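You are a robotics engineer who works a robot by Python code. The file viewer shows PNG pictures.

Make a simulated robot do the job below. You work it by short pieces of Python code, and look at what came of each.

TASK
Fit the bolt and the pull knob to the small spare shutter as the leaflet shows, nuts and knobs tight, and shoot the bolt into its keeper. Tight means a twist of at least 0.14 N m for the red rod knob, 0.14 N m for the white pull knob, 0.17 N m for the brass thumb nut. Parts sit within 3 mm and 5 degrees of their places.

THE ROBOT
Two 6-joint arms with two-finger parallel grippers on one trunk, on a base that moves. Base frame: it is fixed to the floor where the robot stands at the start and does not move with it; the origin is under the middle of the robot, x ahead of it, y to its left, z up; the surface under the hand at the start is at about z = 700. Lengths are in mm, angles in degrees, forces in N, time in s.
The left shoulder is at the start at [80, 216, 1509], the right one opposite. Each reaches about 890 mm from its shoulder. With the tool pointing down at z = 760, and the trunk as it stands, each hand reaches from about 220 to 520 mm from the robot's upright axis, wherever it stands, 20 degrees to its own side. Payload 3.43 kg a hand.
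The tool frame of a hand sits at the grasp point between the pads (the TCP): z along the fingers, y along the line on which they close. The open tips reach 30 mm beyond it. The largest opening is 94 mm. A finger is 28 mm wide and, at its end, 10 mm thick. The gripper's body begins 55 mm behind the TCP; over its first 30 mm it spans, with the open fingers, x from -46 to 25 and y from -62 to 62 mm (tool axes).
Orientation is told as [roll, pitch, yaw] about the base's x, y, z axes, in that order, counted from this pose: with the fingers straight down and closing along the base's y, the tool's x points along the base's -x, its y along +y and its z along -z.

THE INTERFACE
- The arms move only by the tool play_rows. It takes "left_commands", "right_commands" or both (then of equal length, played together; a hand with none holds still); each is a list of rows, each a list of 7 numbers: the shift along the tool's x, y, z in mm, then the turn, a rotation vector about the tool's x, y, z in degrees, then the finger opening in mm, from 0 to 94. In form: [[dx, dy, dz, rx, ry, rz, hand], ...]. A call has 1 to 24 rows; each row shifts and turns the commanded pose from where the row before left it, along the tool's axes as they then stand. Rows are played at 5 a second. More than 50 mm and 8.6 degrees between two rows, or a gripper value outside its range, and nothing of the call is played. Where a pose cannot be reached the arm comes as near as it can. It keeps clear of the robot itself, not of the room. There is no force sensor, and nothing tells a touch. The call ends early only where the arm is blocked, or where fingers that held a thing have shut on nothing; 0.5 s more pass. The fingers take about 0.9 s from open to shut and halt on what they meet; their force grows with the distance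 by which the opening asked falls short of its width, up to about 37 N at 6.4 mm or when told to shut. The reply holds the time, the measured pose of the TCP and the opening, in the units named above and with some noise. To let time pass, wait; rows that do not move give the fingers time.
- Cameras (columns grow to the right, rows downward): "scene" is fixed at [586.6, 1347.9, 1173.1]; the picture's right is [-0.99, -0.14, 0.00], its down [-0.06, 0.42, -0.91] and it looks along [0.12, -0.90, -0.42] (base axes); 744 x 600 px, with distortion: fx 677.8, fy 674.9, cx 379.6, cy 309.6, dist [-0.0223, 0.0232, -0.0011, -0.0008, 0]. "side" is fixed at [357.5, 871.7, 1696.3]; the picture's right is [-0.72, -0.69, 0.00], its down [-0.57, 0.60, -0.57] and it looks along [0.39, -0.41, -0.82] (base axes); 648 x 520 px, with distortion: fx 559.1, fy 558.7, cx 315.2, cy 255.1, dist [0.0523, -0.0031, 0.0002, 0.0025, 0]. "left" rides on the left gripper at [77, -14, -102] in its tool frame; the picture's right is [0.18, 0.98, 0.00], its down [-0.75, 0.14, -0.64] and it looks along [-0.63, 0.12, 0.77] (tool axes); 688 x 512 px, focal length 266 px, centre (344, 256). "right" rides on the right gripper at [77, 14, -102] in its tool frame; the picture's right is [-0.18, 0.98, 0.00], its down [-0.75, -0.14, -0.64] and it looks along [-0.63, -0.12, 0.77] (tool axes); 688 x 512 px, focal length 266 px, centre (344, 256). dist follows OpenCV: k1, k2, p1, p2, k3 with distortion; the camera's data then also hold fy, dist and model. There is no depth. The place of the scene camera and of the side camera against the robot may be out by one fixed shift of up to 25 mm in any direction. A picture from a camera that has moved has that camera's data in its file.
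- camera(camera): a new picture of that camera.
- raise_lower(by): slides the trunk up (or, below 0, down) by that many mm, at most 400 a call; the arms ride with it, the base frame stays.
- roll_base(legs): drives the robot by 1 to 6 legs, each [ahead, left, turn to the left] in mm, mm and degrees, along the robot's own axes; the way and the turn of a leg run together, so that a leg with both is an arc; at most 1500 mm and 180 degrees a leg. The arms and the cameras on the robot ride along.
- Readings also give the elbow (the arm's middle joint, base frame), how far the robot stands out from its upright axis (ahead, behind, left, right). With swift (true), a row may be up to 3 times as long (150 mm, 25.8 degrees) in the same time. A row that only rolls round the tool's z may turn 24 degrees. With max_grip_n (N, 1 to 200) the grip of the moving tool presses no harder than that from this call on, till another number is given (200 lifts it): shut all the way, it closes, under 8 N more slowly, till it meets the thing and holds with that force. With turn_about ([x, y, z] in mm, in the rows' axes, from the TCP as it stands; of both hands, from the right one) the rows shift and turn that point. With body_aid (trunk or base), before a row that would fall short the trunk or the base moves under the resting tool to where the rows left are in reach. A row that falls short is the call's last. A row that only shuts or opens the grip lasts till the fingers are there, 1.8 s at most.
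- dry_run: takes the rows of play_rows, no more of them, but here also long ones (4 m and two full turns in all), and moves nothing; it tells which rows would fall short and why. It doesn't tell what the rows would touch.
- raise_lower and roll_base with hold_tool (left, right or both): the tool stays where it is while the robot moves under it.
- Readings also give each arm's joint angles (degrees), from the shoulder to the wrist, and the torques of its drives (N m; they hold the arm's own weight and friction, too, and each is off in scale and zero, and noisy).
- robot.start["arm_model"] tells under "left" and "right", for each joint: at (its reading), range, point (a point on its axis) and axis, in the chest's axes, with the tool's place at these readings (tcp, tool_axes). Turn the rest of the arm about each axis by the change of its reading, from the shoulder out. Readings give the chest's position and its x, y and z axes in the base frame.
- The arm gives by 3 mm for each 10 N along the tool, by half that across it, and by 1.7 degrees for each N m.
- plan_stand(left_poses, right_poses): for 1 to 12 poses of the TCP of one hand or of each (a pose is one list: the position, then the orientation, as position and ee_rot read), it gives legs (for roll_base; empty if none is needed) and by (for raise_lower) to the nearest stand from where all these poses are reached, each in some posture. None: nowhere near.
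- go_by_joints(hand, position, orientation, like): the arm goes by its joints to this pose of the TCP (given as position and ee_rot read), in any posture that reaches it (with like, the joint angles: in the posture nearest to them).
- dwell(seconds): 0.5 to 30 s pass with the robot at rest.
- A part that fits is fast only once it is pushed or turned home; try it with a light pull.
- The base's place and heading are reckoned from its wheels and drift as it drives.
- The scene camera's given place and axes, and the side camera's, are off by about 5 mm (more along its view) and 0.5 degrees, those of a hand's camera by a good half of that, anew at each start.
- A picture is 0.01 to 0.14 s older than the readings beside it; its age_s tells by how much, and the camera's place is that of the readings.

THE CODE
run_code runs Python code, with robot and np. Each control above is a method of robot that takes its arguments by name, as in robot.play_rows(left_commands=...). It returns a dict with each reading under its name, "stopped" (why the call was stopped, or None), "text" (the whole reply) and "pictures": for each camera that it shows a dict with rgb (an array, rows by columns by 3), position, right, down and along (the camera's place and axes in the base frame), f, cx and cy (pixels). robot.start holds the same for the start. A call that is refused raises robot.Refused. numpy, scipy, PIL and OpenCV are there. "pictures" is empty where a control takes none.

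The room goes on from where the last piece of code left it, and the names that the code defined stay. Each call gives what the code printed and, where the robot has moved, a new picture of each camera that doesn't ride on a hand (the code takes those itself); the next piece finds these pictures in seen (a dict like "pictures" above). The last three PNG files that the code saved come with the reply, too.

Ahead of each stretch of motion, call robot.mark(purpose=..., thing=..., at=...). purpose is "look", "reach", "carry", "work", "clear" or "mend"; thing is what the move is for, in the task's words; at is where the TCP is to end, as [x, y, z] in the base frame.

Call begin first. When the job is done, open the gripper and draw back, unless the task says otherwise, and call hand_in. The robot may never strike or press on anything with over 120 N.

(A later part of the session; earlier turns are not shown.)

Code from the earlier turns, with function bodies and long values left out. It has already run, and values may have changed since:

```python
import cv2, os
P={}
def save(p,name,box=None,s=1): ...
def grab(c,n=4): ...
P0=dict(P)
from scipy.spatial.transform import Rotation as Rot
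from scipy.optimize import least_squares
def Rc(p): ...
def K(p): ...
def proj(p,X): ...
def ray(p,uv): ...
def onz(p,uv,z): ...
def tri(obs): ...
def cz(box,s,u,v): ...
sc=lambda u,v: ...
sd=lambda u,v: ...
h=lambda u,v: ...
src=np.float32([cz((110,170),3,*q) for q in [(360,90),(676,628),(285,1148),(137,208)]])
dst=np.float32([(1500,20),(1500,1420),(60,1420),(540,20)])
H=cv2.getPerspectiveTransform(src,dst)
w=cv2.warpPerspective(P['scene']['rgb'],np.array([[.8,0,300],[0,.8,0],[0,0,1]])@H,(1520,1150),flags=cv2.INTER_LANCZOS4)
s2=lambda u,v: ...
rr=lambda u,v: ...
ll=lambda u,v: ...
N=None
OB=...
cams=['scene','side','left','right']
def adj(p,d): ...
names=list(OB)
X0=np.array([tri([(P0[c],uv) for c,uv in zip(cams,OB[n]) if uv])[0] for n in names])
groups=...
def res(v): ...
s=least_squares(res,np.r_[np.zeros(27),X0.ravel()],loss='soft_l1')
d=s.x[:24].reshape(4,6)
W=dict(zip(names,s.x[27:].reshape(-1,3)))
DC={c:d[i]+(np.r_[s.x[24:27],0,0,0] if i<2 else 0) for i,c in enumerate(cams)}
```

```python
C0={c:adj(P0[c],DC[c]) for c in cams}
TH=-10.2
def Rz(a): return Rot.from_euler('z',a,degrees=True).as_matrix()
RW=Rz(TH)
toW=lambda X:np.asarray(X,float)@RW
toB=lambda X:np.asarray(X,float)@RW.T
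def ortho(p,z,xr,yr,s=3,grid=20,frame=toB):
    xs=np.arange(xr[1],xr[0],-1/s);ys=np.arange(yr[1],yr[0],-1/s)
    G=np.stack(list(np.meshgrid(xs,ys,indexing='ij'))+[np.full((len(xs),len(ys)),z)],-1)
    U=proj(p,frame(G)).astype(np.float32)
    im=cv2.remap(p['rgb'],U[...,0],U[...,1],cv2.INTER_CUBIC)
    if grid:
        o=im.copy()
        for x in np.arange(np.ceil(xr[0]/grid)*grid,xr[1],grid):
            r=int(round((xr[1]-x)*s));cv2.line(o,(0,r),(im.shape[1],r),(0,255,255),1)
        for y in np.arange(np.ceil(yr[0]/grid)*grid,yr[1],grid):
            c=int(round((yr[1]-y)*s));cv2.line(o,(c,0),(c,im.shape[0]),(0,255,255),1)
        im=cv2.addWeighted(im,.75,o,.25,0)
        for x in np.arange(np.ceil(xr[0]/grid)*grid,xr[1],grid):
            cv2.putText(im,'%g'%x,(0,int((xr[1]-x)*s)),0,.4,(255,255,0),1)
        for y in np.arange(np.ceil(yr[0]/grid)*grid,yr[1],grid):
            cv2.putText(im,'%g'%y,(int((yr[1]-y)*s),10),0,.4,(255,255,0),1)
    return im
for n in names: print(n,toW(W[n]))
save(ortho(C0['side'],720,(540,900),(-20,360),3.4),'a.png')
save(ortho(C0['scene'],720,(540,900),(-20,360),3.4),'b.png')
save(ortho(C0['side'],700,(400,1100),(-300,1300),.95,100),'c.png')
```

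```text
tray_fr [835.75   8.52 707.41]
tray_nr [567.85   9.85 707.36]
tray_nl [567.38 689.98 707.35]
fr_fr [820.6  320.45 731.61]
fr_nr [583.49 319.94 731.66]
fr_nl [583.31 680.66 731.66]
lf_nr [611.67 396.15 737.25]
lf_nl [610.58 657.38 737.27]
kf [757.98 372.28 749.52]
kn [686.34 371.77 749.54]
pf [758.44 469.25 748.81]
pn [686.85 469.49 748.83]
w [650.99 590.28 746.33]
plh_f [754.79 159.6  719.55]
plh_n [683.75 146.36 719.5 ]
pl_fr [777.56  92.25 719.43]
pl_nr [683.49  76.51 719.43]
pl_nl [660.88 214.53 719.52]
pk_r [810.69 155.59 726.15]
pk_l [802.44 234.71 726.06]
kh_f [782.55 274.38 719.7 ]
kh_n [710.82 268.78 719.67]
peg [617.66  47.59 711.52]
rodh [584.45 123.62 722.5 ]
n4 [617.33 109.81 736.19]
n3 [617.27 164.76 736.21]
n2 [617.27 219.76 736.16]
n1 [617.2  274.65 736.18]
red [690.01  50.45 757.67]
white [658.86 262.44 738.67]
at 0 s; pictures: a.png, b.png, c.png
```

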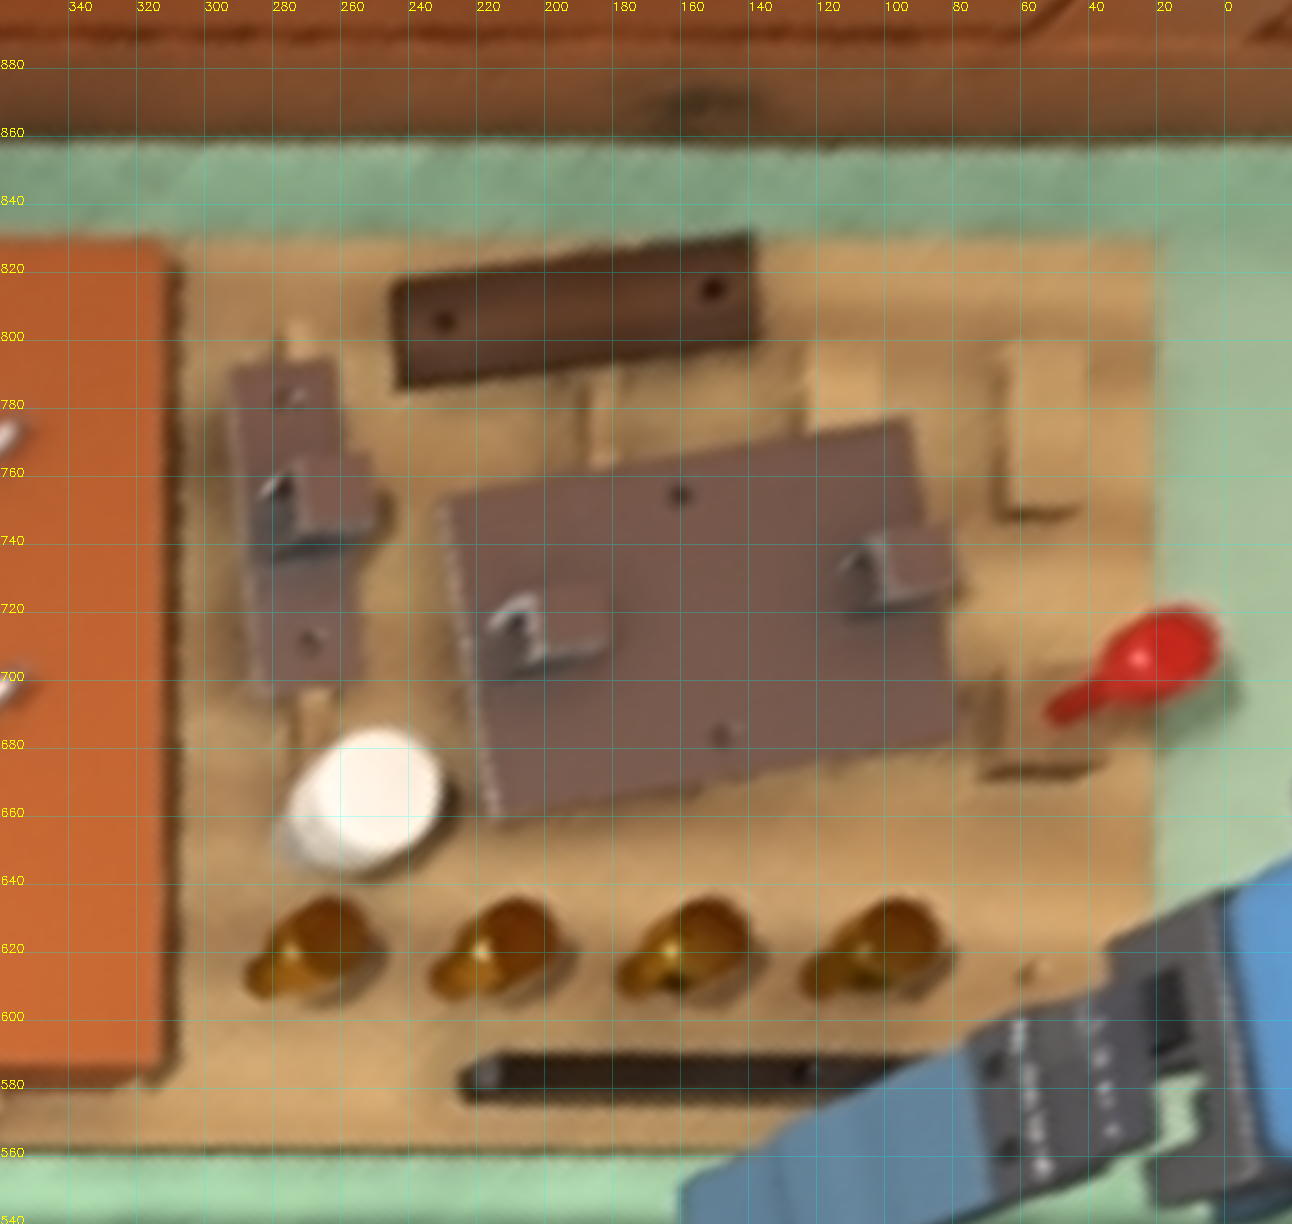

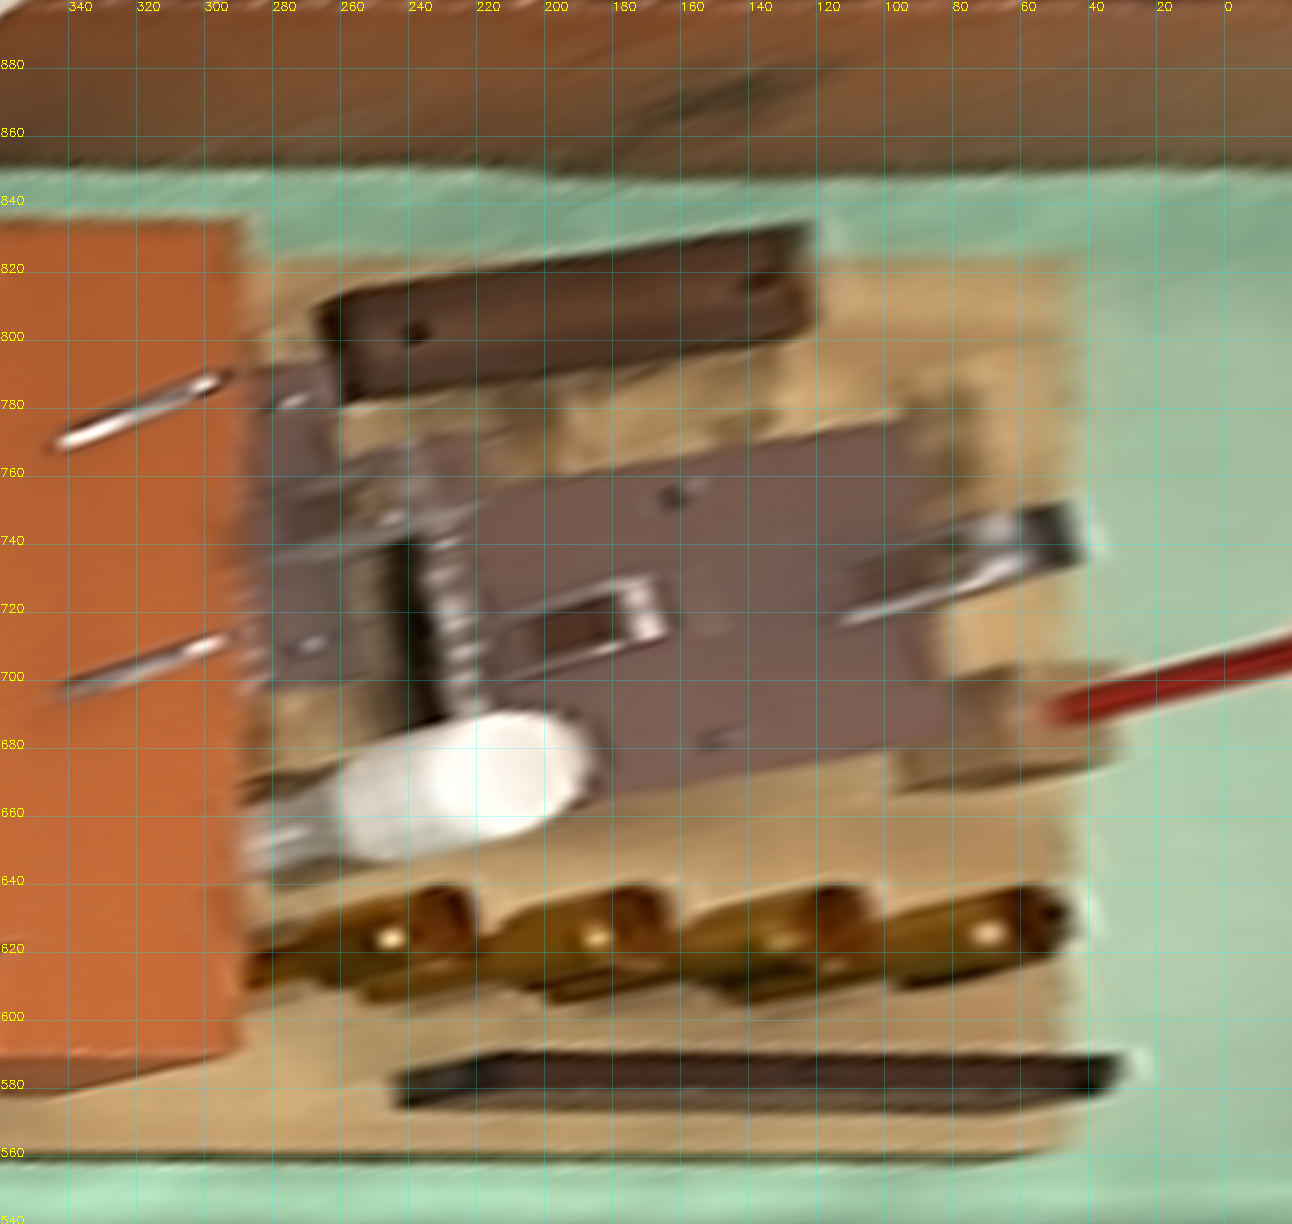

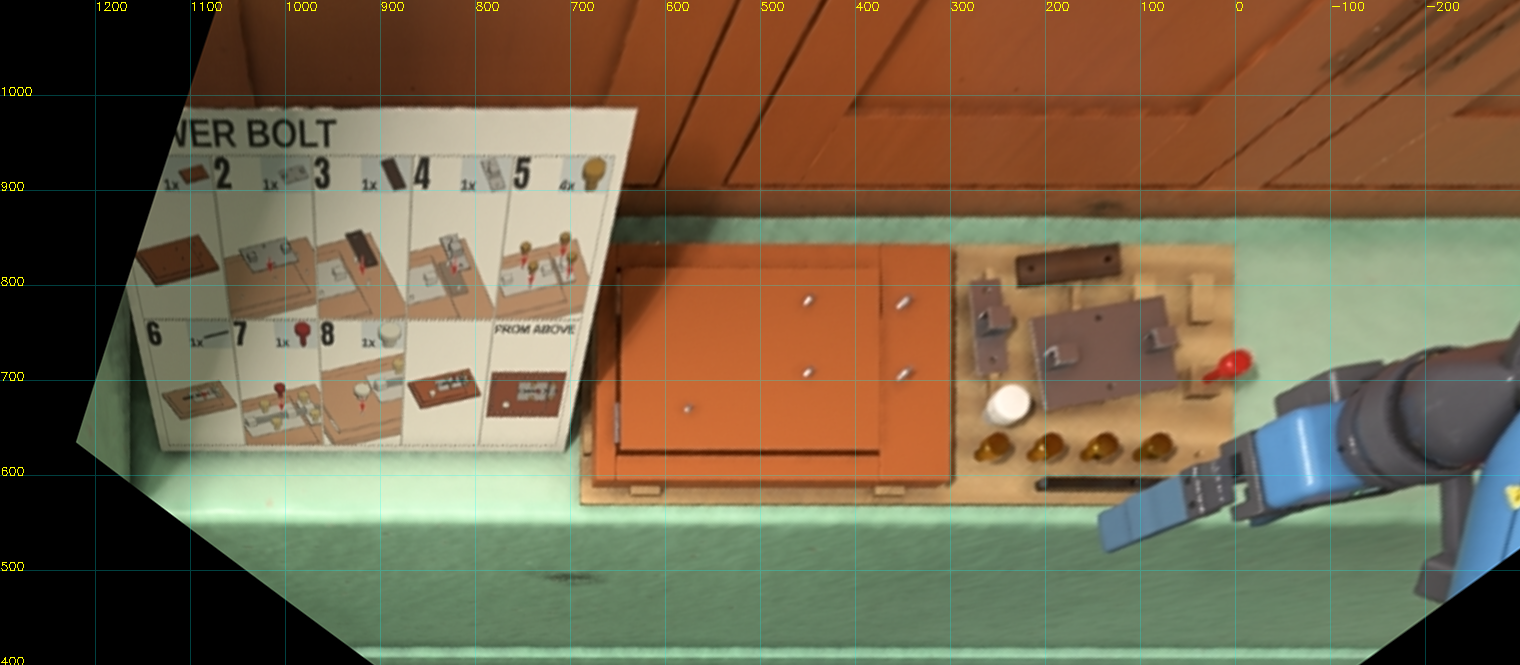

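```python
groups=[g for g in groups if 'pk_r' not in g]
s=least_squares(res,s.x,loss='soft_l1')
print(s.cost);d=s.x[:24].reshape(4,6);print(d,s.x[24:27])
W=dict(zip(names,s.x[27:].reshape(-1,3)))
DC={c:d[i]+(np.r_[s.x[24:27],0,0,0] if i<2 else 0) for i,c in enumerate(cams)}
C0={c:adj(P0[c],DC[c]) for c in cams}
for n in names: print(n,toW(W[n]))
print(np.linalg.norm(W['pk_r']-W['pk_l']))
save(P0['scene'],'a.png',(320,195,480,275),9)
save(P0['side'],'b.png',(375,135,510,235),10)
def pose(w,yaw=0,roll=0,pitch=0): return list(map(float,toB(w)))+[roll,pitch,yaw+TH]
allp=[pose([720,150,740]),pose([806,195,740],90),pose([722,372,760]),pose([758,470,780]),pose([650,590,780]),pose([585,124,735],90),pose([690,50,770]),pose([722,620,770],90),pose([722,372,860])]
for kw in [dict(left_poses=allp),dict(right_poses=allp)]:
    try: print(robot.plan_stand(**kw)['text'])
    except Exception as e: print(e)
```

```text
36.336287337411065
[[-0.18  0.84  0.32 -0.36  0.28 -0.35]
 [ 0.58 -1.17 -1.27 -0.21 -0.09  0.12]
 [-0.66  0.16  2.63  0.19  0.09 -0.15]
 [ 0.55 -0.09 -1.87 -0.03 -0.19  0.16]] [  3.71  -2.77 -10.83]
tray_fr [836.16   8.31 707.19]
tray_nr [568.06   9.7  707.13]
tray_nl [567.56 690.26 707.12]
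fr_fr [820.99 320.49 731.37]
fr_nr [583.72 319.97 731.43]
fr_nl [583.54 680.9  731.42]
lf_nr [611.92 396.23 737.  ]
lf_nl [610.84 657.6  737.02]
kf [758.35 372.37 749.32]
kn [686.65 371.84 749.33]
pf [758.83 469.41 748.58]
pn [687.17 469.63 748.6 ]
w [651.28 590.48 746.1 ]
plh_f [755.12 159.53 719.35]
plh_n [684.03 146.27 719.3 ]
pl_fr [777.93  92.12 719.23]
pl_nr [683.79  76.4  719.23]
pl_nl [661.14 214.49 719.32]
pk_r [810.86 155.65 726.49]
pk_l [807.4  226.62 715.76]
kh_f [782.9  274.36 719.48]
kh_n [711.13 268.78 719.45]
peg [617.88  47.47 711.36]
rodh [584.66 123.54 722.31]
n4 [617.56 109.72 736.01]
n3 [617.5  164.69 736.03]
n2 [617.5  219.73 735.98]
n1 [617.44 274.65 736.  ]
red [690.29  50.32 757.52]
white [659.13 262.44 738.47]
71.85873511038113
legs: [[225.0, 0.0, 0.0], [0.0, 0.0, -15.0]]
by: -200.0
legs: [[225.0, 375.0, 0.0], [0.0, 0.0, 15.0]]
by: -200.0
at 0 s; pictures: scene, side, a.png, b.png
```

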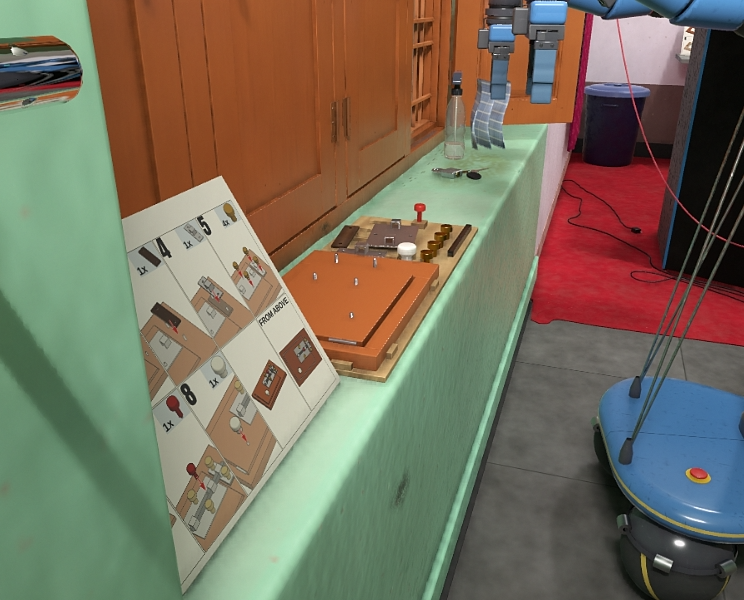

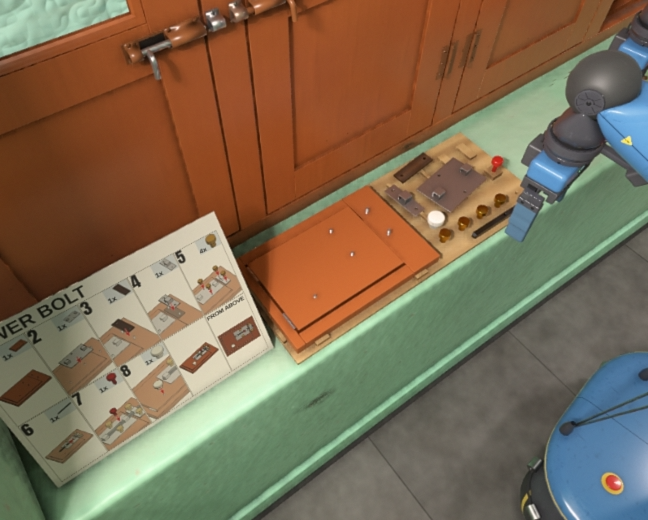

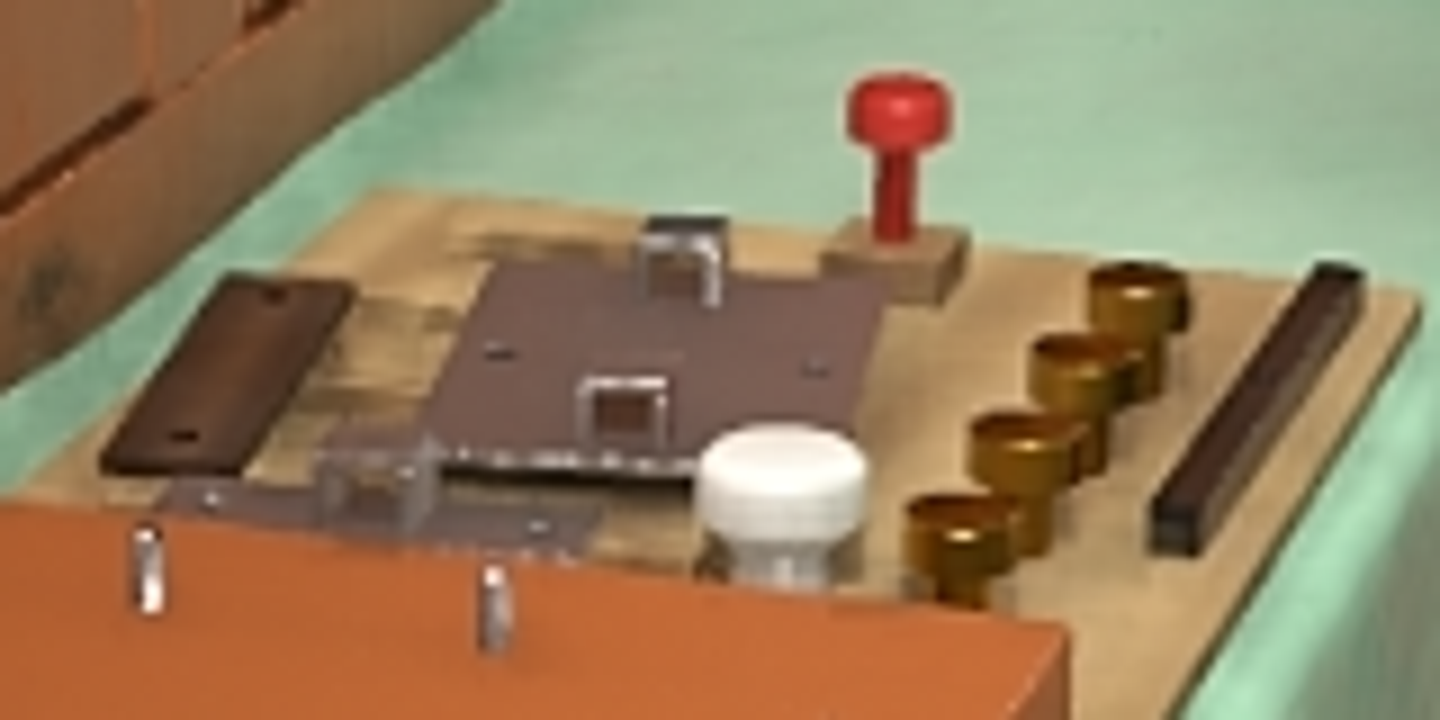

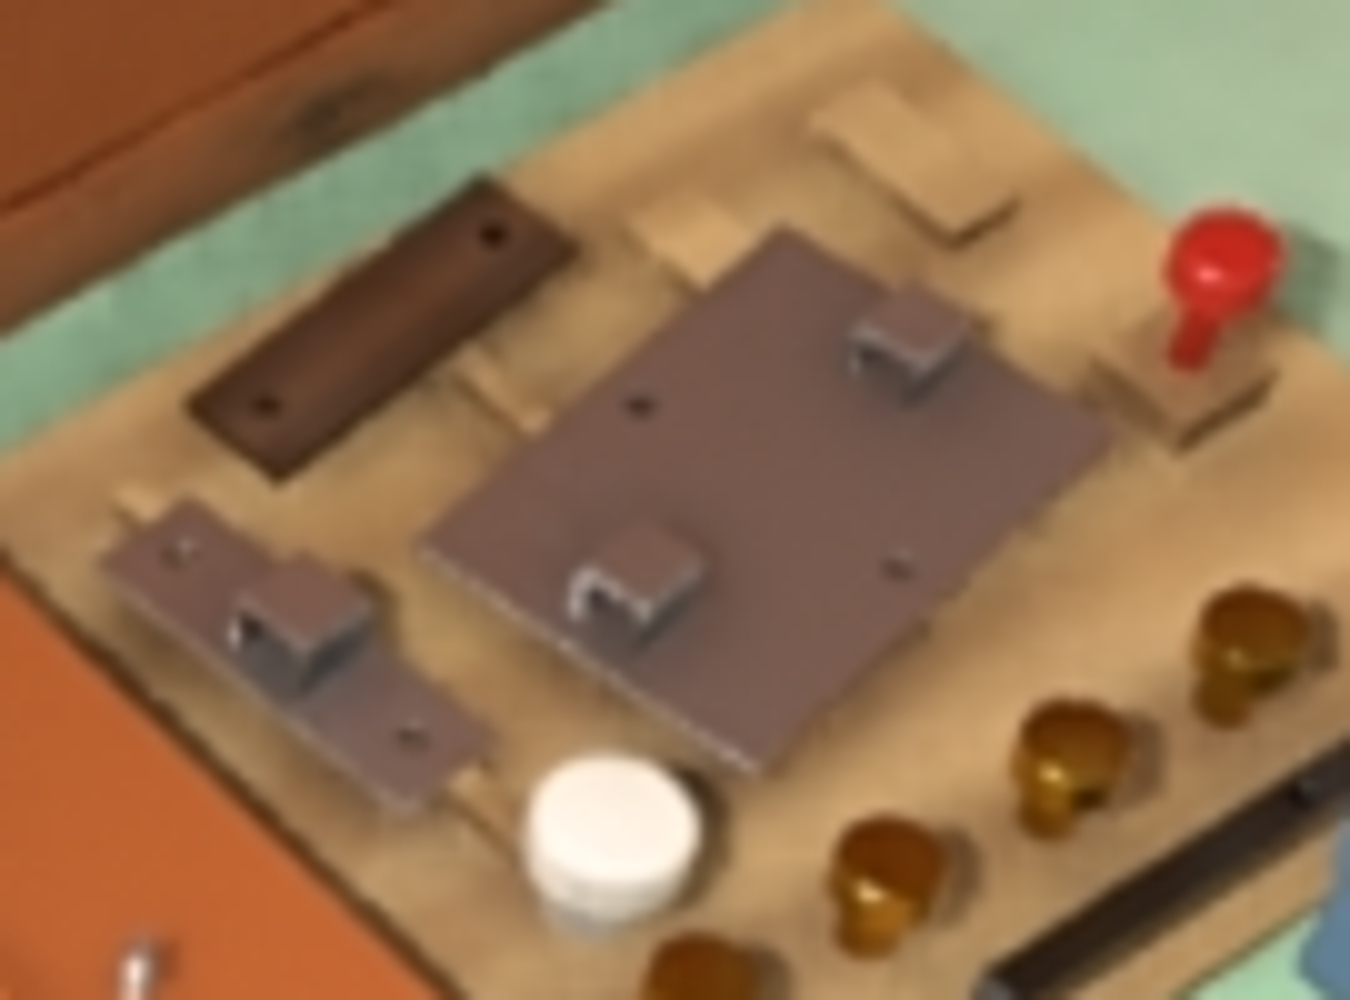

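```python
save(P0['scene'],'a.png',(90,0,600,300),3)
save(P0['side'],'b.png',(100,0,648,280),2.8)
save(P0['right'],'c.png',s=2.2)
for uv in [(563,408),(548,445),(600,365),(648,352),(522,500),(545,500)]:
    print(uv,[onz(C0['side'],uv,z) for z in (100,250)])
print(onz(C0['left'],h(800,150),0),onz(C0['left'],h(820,180),280))
print(tri([(C0['scene'],(698,473)),(C0['side'],(612,482))]))
print(tri([(C0['scene'],(625,460)),(C0['side'],(565,430))]))
print(toW(onz(C0['left'],h(563,155),0)),toW(onz(C0['right'],h(467,76),0)))
```

```text
(563, 408) [array([238.03, -30.92, 100.  ]), array([249.75,  54.17, 250.  ])]
(548, 445) [array([215.04,  91.26, 100.  ]), array([228.94, 164.79, 250.  ])]
(600, 365) [array([ 226.7 , -225.15,  100.  ]), array([ 239.49, -121.67,  250.  ])]
(648, 352) [array([ 145.95, -362.83,  100.  ]), array([ 166.39, -246.31,  250.  ])]
(522, 500) [array([191.32, 263.57, 100.  ]), array([207.46, 320.78, 250.  ])]
(545, 500) [array([149.24, 221.98, 100.  ]), array([169.36, 283.12, 250.  ])]
[475.87 992.65   0.  ] [501.75 885.23 280.  ]
(array([ 82.39, 151.57, 278.53]), [array([-0.6, -0.2]), array([0.4, 0.5])])
(array([218.75, 111.52, 267.37]), [array([-0.4, -0.1]), array([0.2, 0.3])])
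[515.11 501.46   0.  ] [ 521.69 -111.92    0.  ]
at 0 s; pictures: a.png, b.png, c.png
```

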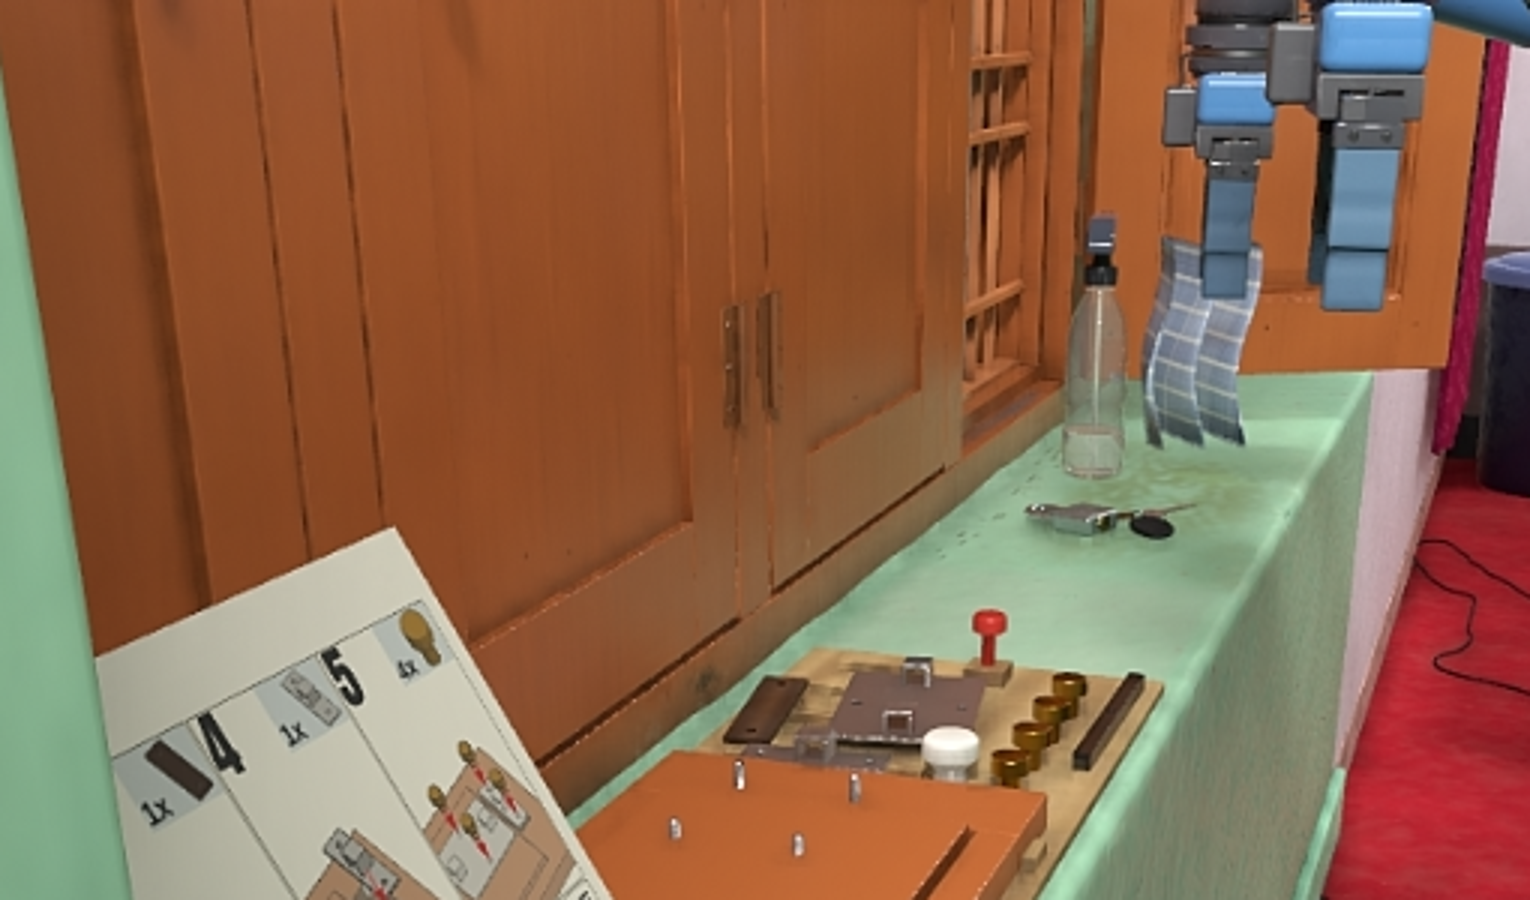

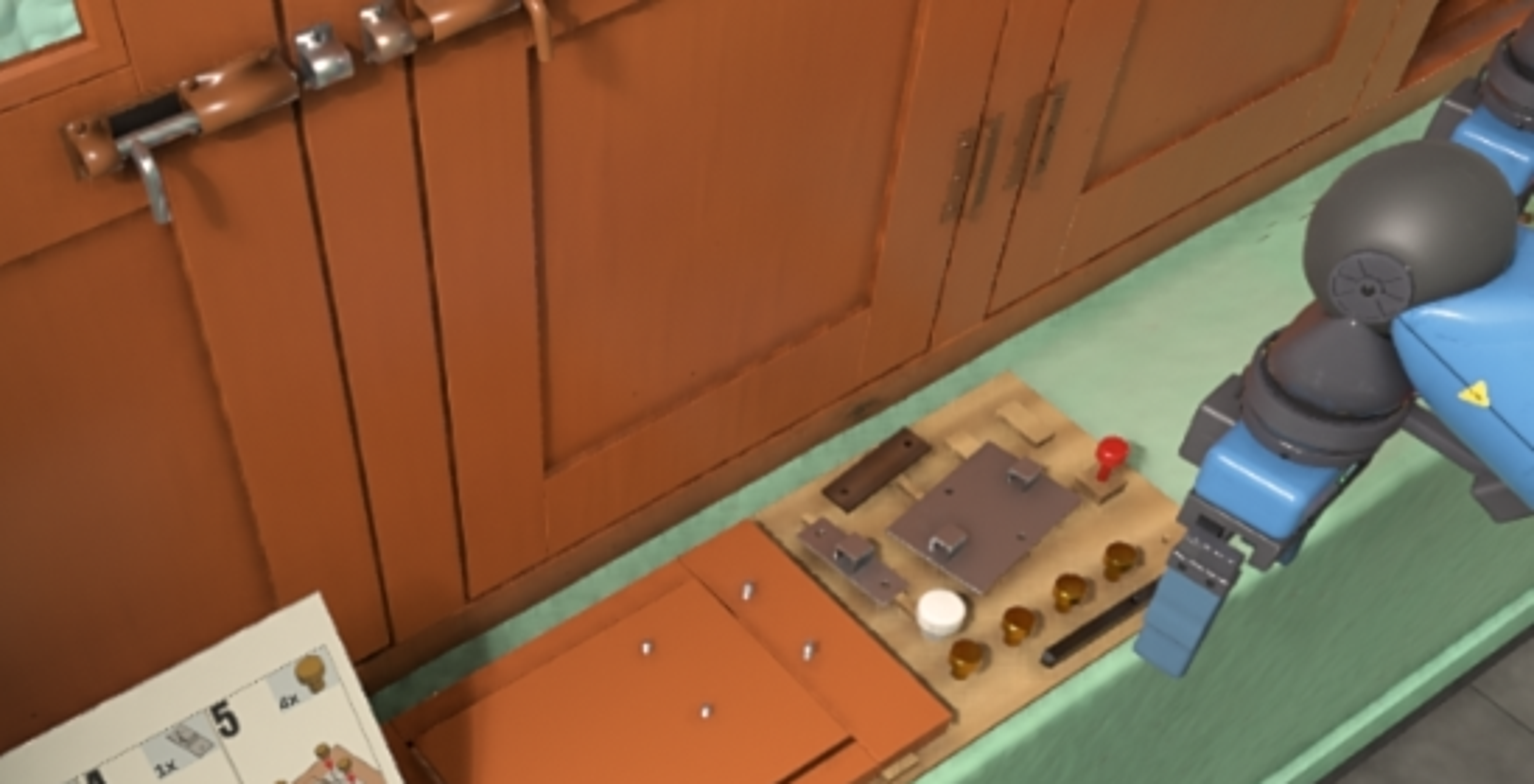

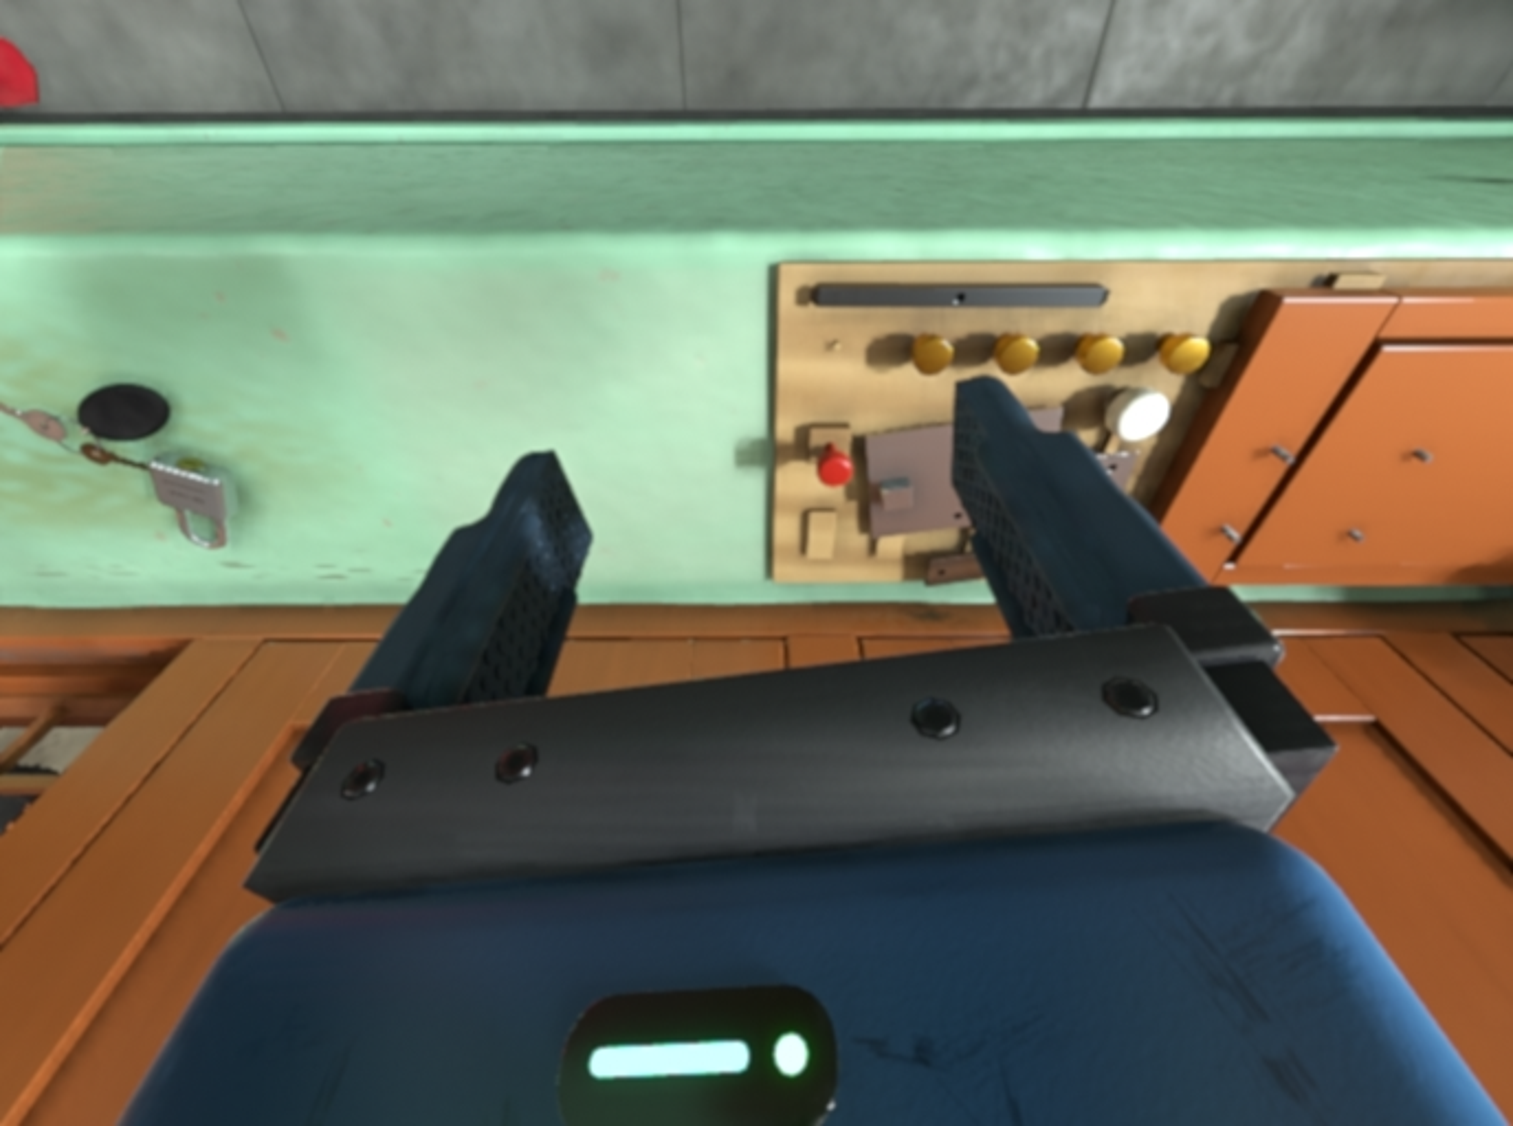

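```python
A=lambda u,v:cz((90,0),3,u,v);B=lambda u,v:cz((100,0),2.8,u,v);Cc=lambda u,v:cz((0,0),2.2,u,v)
for nm,ob in {'panel':[(C0['scene'],A(692,520)),(C0['side'],B(870,305))],'doorc':[(C0['scene'],A(738,620)),(C0['side'],B(929,348)),(C0['right'],Cc(860,638))],'doorc2':[(C0['scene'],A(773,592)),(C0['side'],B(988,316)),(C0['right'],Cc(787,638))],
  'hinge':[(C0['scene'],A(735,305)),(C0['side'],B(995,116))],'leaflet':[(C0['scene'],A(393,527)),(C0['side'],B(319,592))]}.items():
    X,e=tri(ob);print(nm,toW(X),e)
def onplane(p,uv,n,c):
    d=ray(p,uv);n=np.asarray(n,float);return p['position']+d*(c-n@p['position'])/(n@d)
for uv in [(163,222),(544,60),(325,60)]:
    print(toW(onplane(C0['side'],B(*uv),RW[:,0],850)))
# camera bracket
for uv in [(1500,520),(1472,490),(1530,512)]:
    print(onplane(C0['side'],B(*uv),[0,1,0],262))
print(proj(C0['side'],P0['left']['position']),B(1500,520))
# finger geometry in tool frame from hand cameras
R0=np.diag([-1.,1,-1])
def Rtool(rpy): return Rot.from_euler('xyz',rpy,degrees=True).as_matrix()@R0
T=np.array(robot.start['right_position']);Rt=Rtool(robot.start['right_ee_rot'])
for uv,sg in [((956,384),1),((953,484),1),((553,452),-1),((592,536),-1),((975,535),1),((575,592),-1)]:
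    X=onplane(P0['right'],Cc(*uv),Rt[:,1],Rt[:,1]@T+sg*47);print(uv,Rt.T@(X-T))
save(P0['side'],'a.png',(480,30,648,260),5)
save(P0['scene'],'b.png',(470,0,640,115),8)
```

```text
panel [869.88 166.75 839.14] [array([-0.2, -0.1]), array([0.1, 0.1])]
doorc [869.11  86.08 749.51] [array([ 0.1, -1. ]), array([-0.8,  0.8]), array([-0.7, -0.3])]
doorc2 [866.22  19.9  752.69] [array([ 0.2, -0.6]), array([-0.6,  0.6]), array([-0.5,  0.1])]
hinge [872.76  67.04 966.52] [array([0.6, 0.3]), array([-0.4, -0.5])]
leaflet [774.89 707.43 964.43] [array([0.3, 0.1]), array([-0.2, -0.1])]
[ 850.    714.15 1182.24]
[ 850.    484.9  1183.01]
[ 850.    613.55 1231.41]
[ 400.69  262.   1162.07]
[ 416.77  262.   1169.2 ]
[ 392.99  262.   1173.02]
[628.18 173.44] (635.3928571428572, 185.39285714285717)
(956, 384) [20.97 47.   17.82]
(953, 484) [-4.14 47.   17.79]
(553, 452) [ 17.68 -47.    25.97]
(592, 536) [ -8.52 -47.    26.02]
(975, 535) [-5.35 47.   -0.74]
(575, 592) [ -9.64 -47.     4.74]
at 0 s; pictures: a.png, b.png
```

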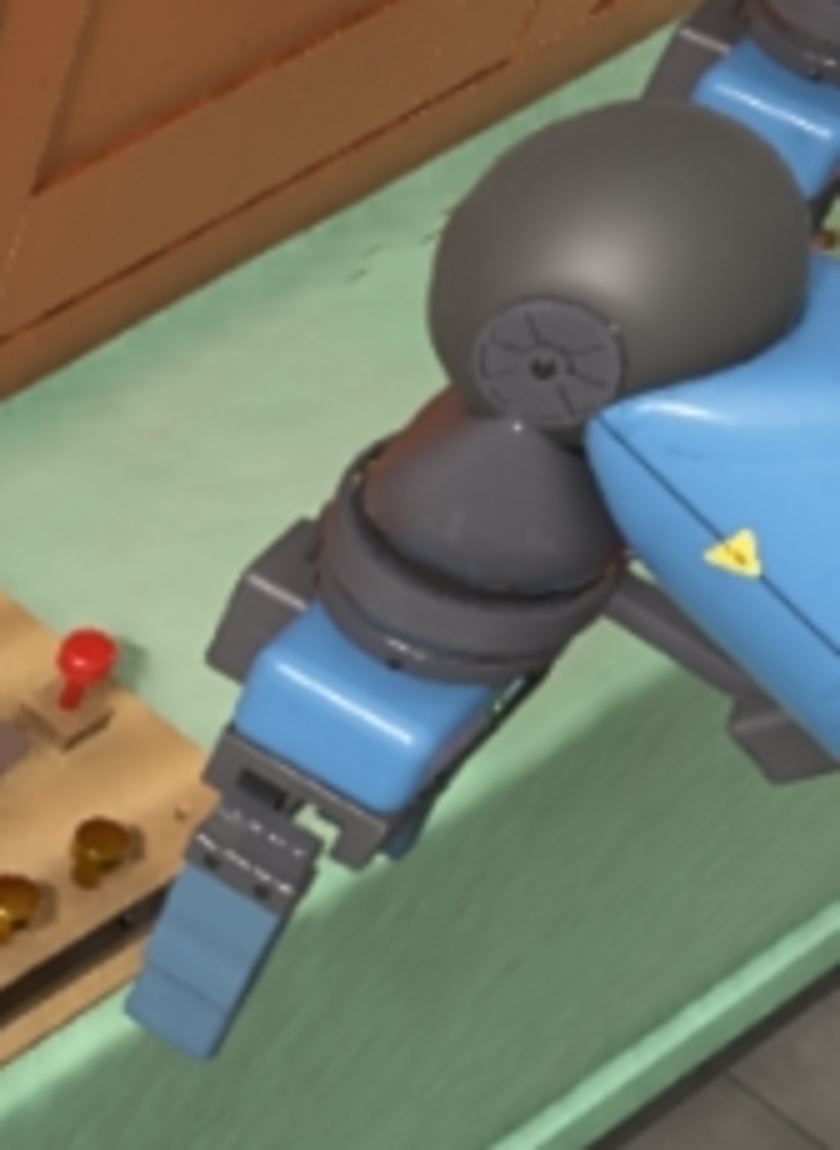

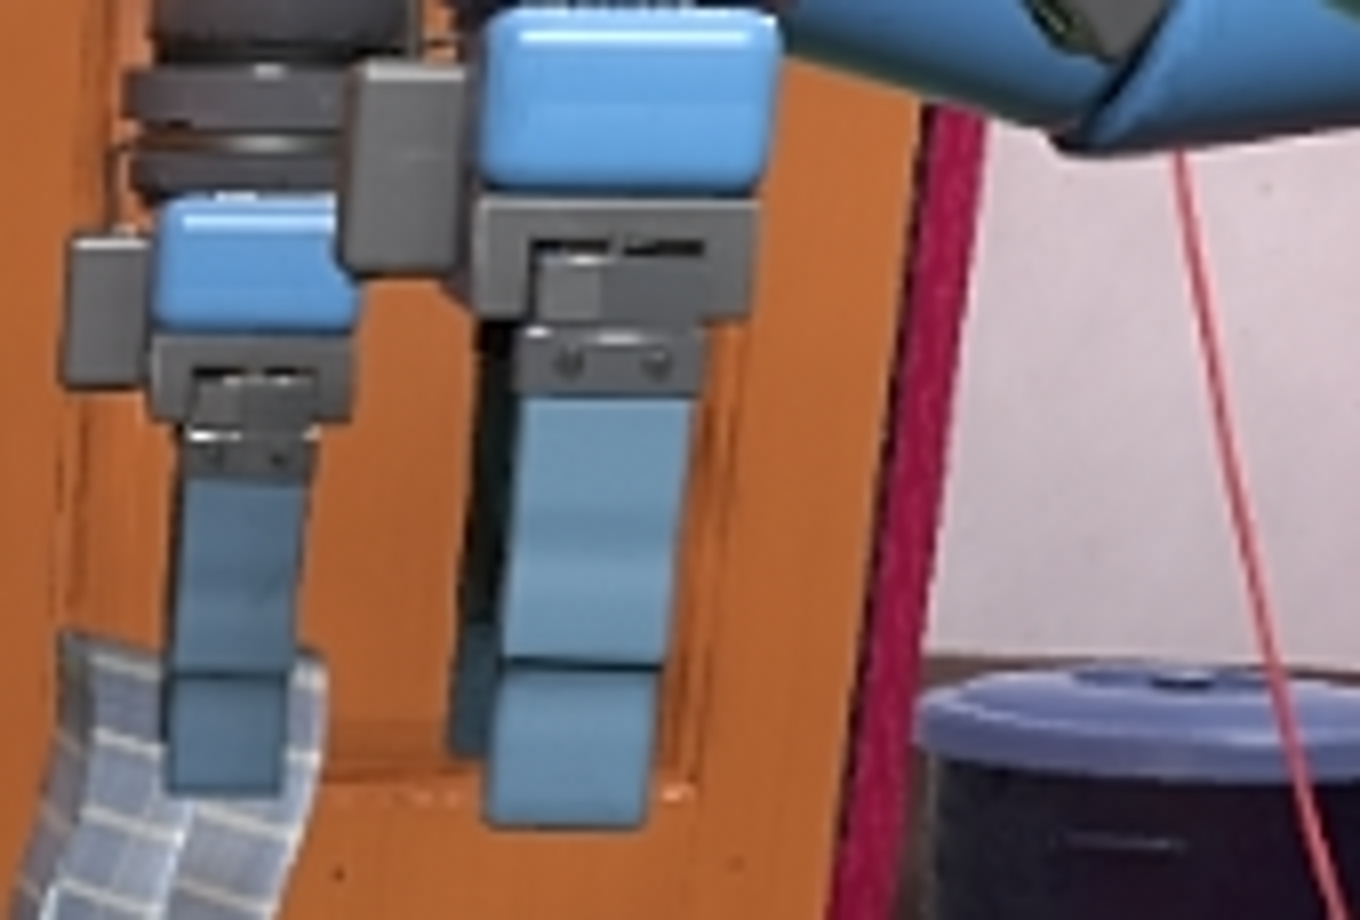

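```python
robot.mark(purpose='reach',thing='bolt plate',at=list(map(float,toB([709,371,857]))))
r=robot.roll_base(legs=[[223,88,-10.1]]);print(r['text'])
r=robot.raise_lower(by=-200);print(r['text'])
LAST=r
p=grab('left');save(p,'a.png',s=2.2);V={'v1':p}
print({k:v for k,v in p.items() if k!='rgb'})
print(robot.camera(camera='left').keys())
```

```text
time_s: 3.2
left_position: [764.8, 236.1, 1055.8]
left_ee_rot: [0.0, 0.1, -10.4]
left_finger_gap: 94.2
left_joint angles: [6.0, 12.2, 0.0, 102.5, 0.0, -114.8, -6.0]
left_joint torques: [-0.41, 17.5, 0.47, 8.24, 0.03, -0.08, -0.04]
left_elbow: [460.0, 258.1, 1162.7]
right_position: [749.4, -130.4, 1013.2]
right_ee_rot: [-0.1, 0.2, -10.3]
right_finger_gap: 94.2
right_joint angles: [-13.6, 20.1, 0.0, 83.4, 0.0, -103.5, 13.6]
right_joint torques: [-0.45, 11.92, 0.45, 5.12, -0.01, -0.07, -0.03]
right_elbow: [431.0, -146.3, 1180.9]
trunk travel left (down, up): [-840.0, 0.0]
robot x, y, heading: [232.1, 70.1, -10.4]
stands out: [591.0, 401.0, 364.0, 368.0]
chest position: [233.6, 69.2, 1509.0]
chest axes: [[0.9839, -0.1786, -0.0011], [0.1786, 0.9839, -0.0003], [0.0012, 0.0001, 1.0]]
time_s: 6.2
left_position: [764.3, 236.3, 857.1]
left_ee_rot: [0.0, 0.0, -10.4]
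left_finger_gap: 94.2
left_joint angles: [5.9, 12.2, 0.0, 102.6, 0.0, -114.8, -5.9]
left_joint torques: [-0.53, 16.24, 0.49, 7.72, 0.03, 0.07, -0.01]
left_elbow: [461.1, 260.0, 962.4]
right_position: [747.6, -129.3, 815.3]
right_ee_rot: [-0.1, 0.1, -10.3]
right_finger_gap: 94.2
right_joint angles: [-13.6, 20.1, 0.0, 83.5, 0.0, -103.7, 13.6]
right_joint torques: [-0.21, 11.35, 0.77, 5.04, 0.01, 0.04, 0.0]
right_elbow: [430.4, -147.1, 981.1]
trunk travel left (down, up): [-640.0, 200.0]
robot x, y, heading: [232.0, 70.1, -10.4]
stands out: [589.0, 401.0, 364.0, 368.0]
chest position: [230.8, 68.9, 1307.7]
chest axes: [[0.9839, -0.1786, 0.0001], [0.1786, 0.9839, 0.0], [-0.0001, 0.0, 1.0]]
{'position': array([685.8, 235.5, 956.9]), 'right': array([-0.01,  1.  , -0.  ]), 'down': array([0.77, 0.01, 0.64]), 'along': array([ 0.64,  0.  , -0.77]), 'f': 266.4, 'cx': 344.0, 'cy': 256.0, 'age_s': 0.091}
dict_keys(['stopped', 'text', 'taken', 'pictures'])
at 6 s; pictures: scene, side, a.png
```

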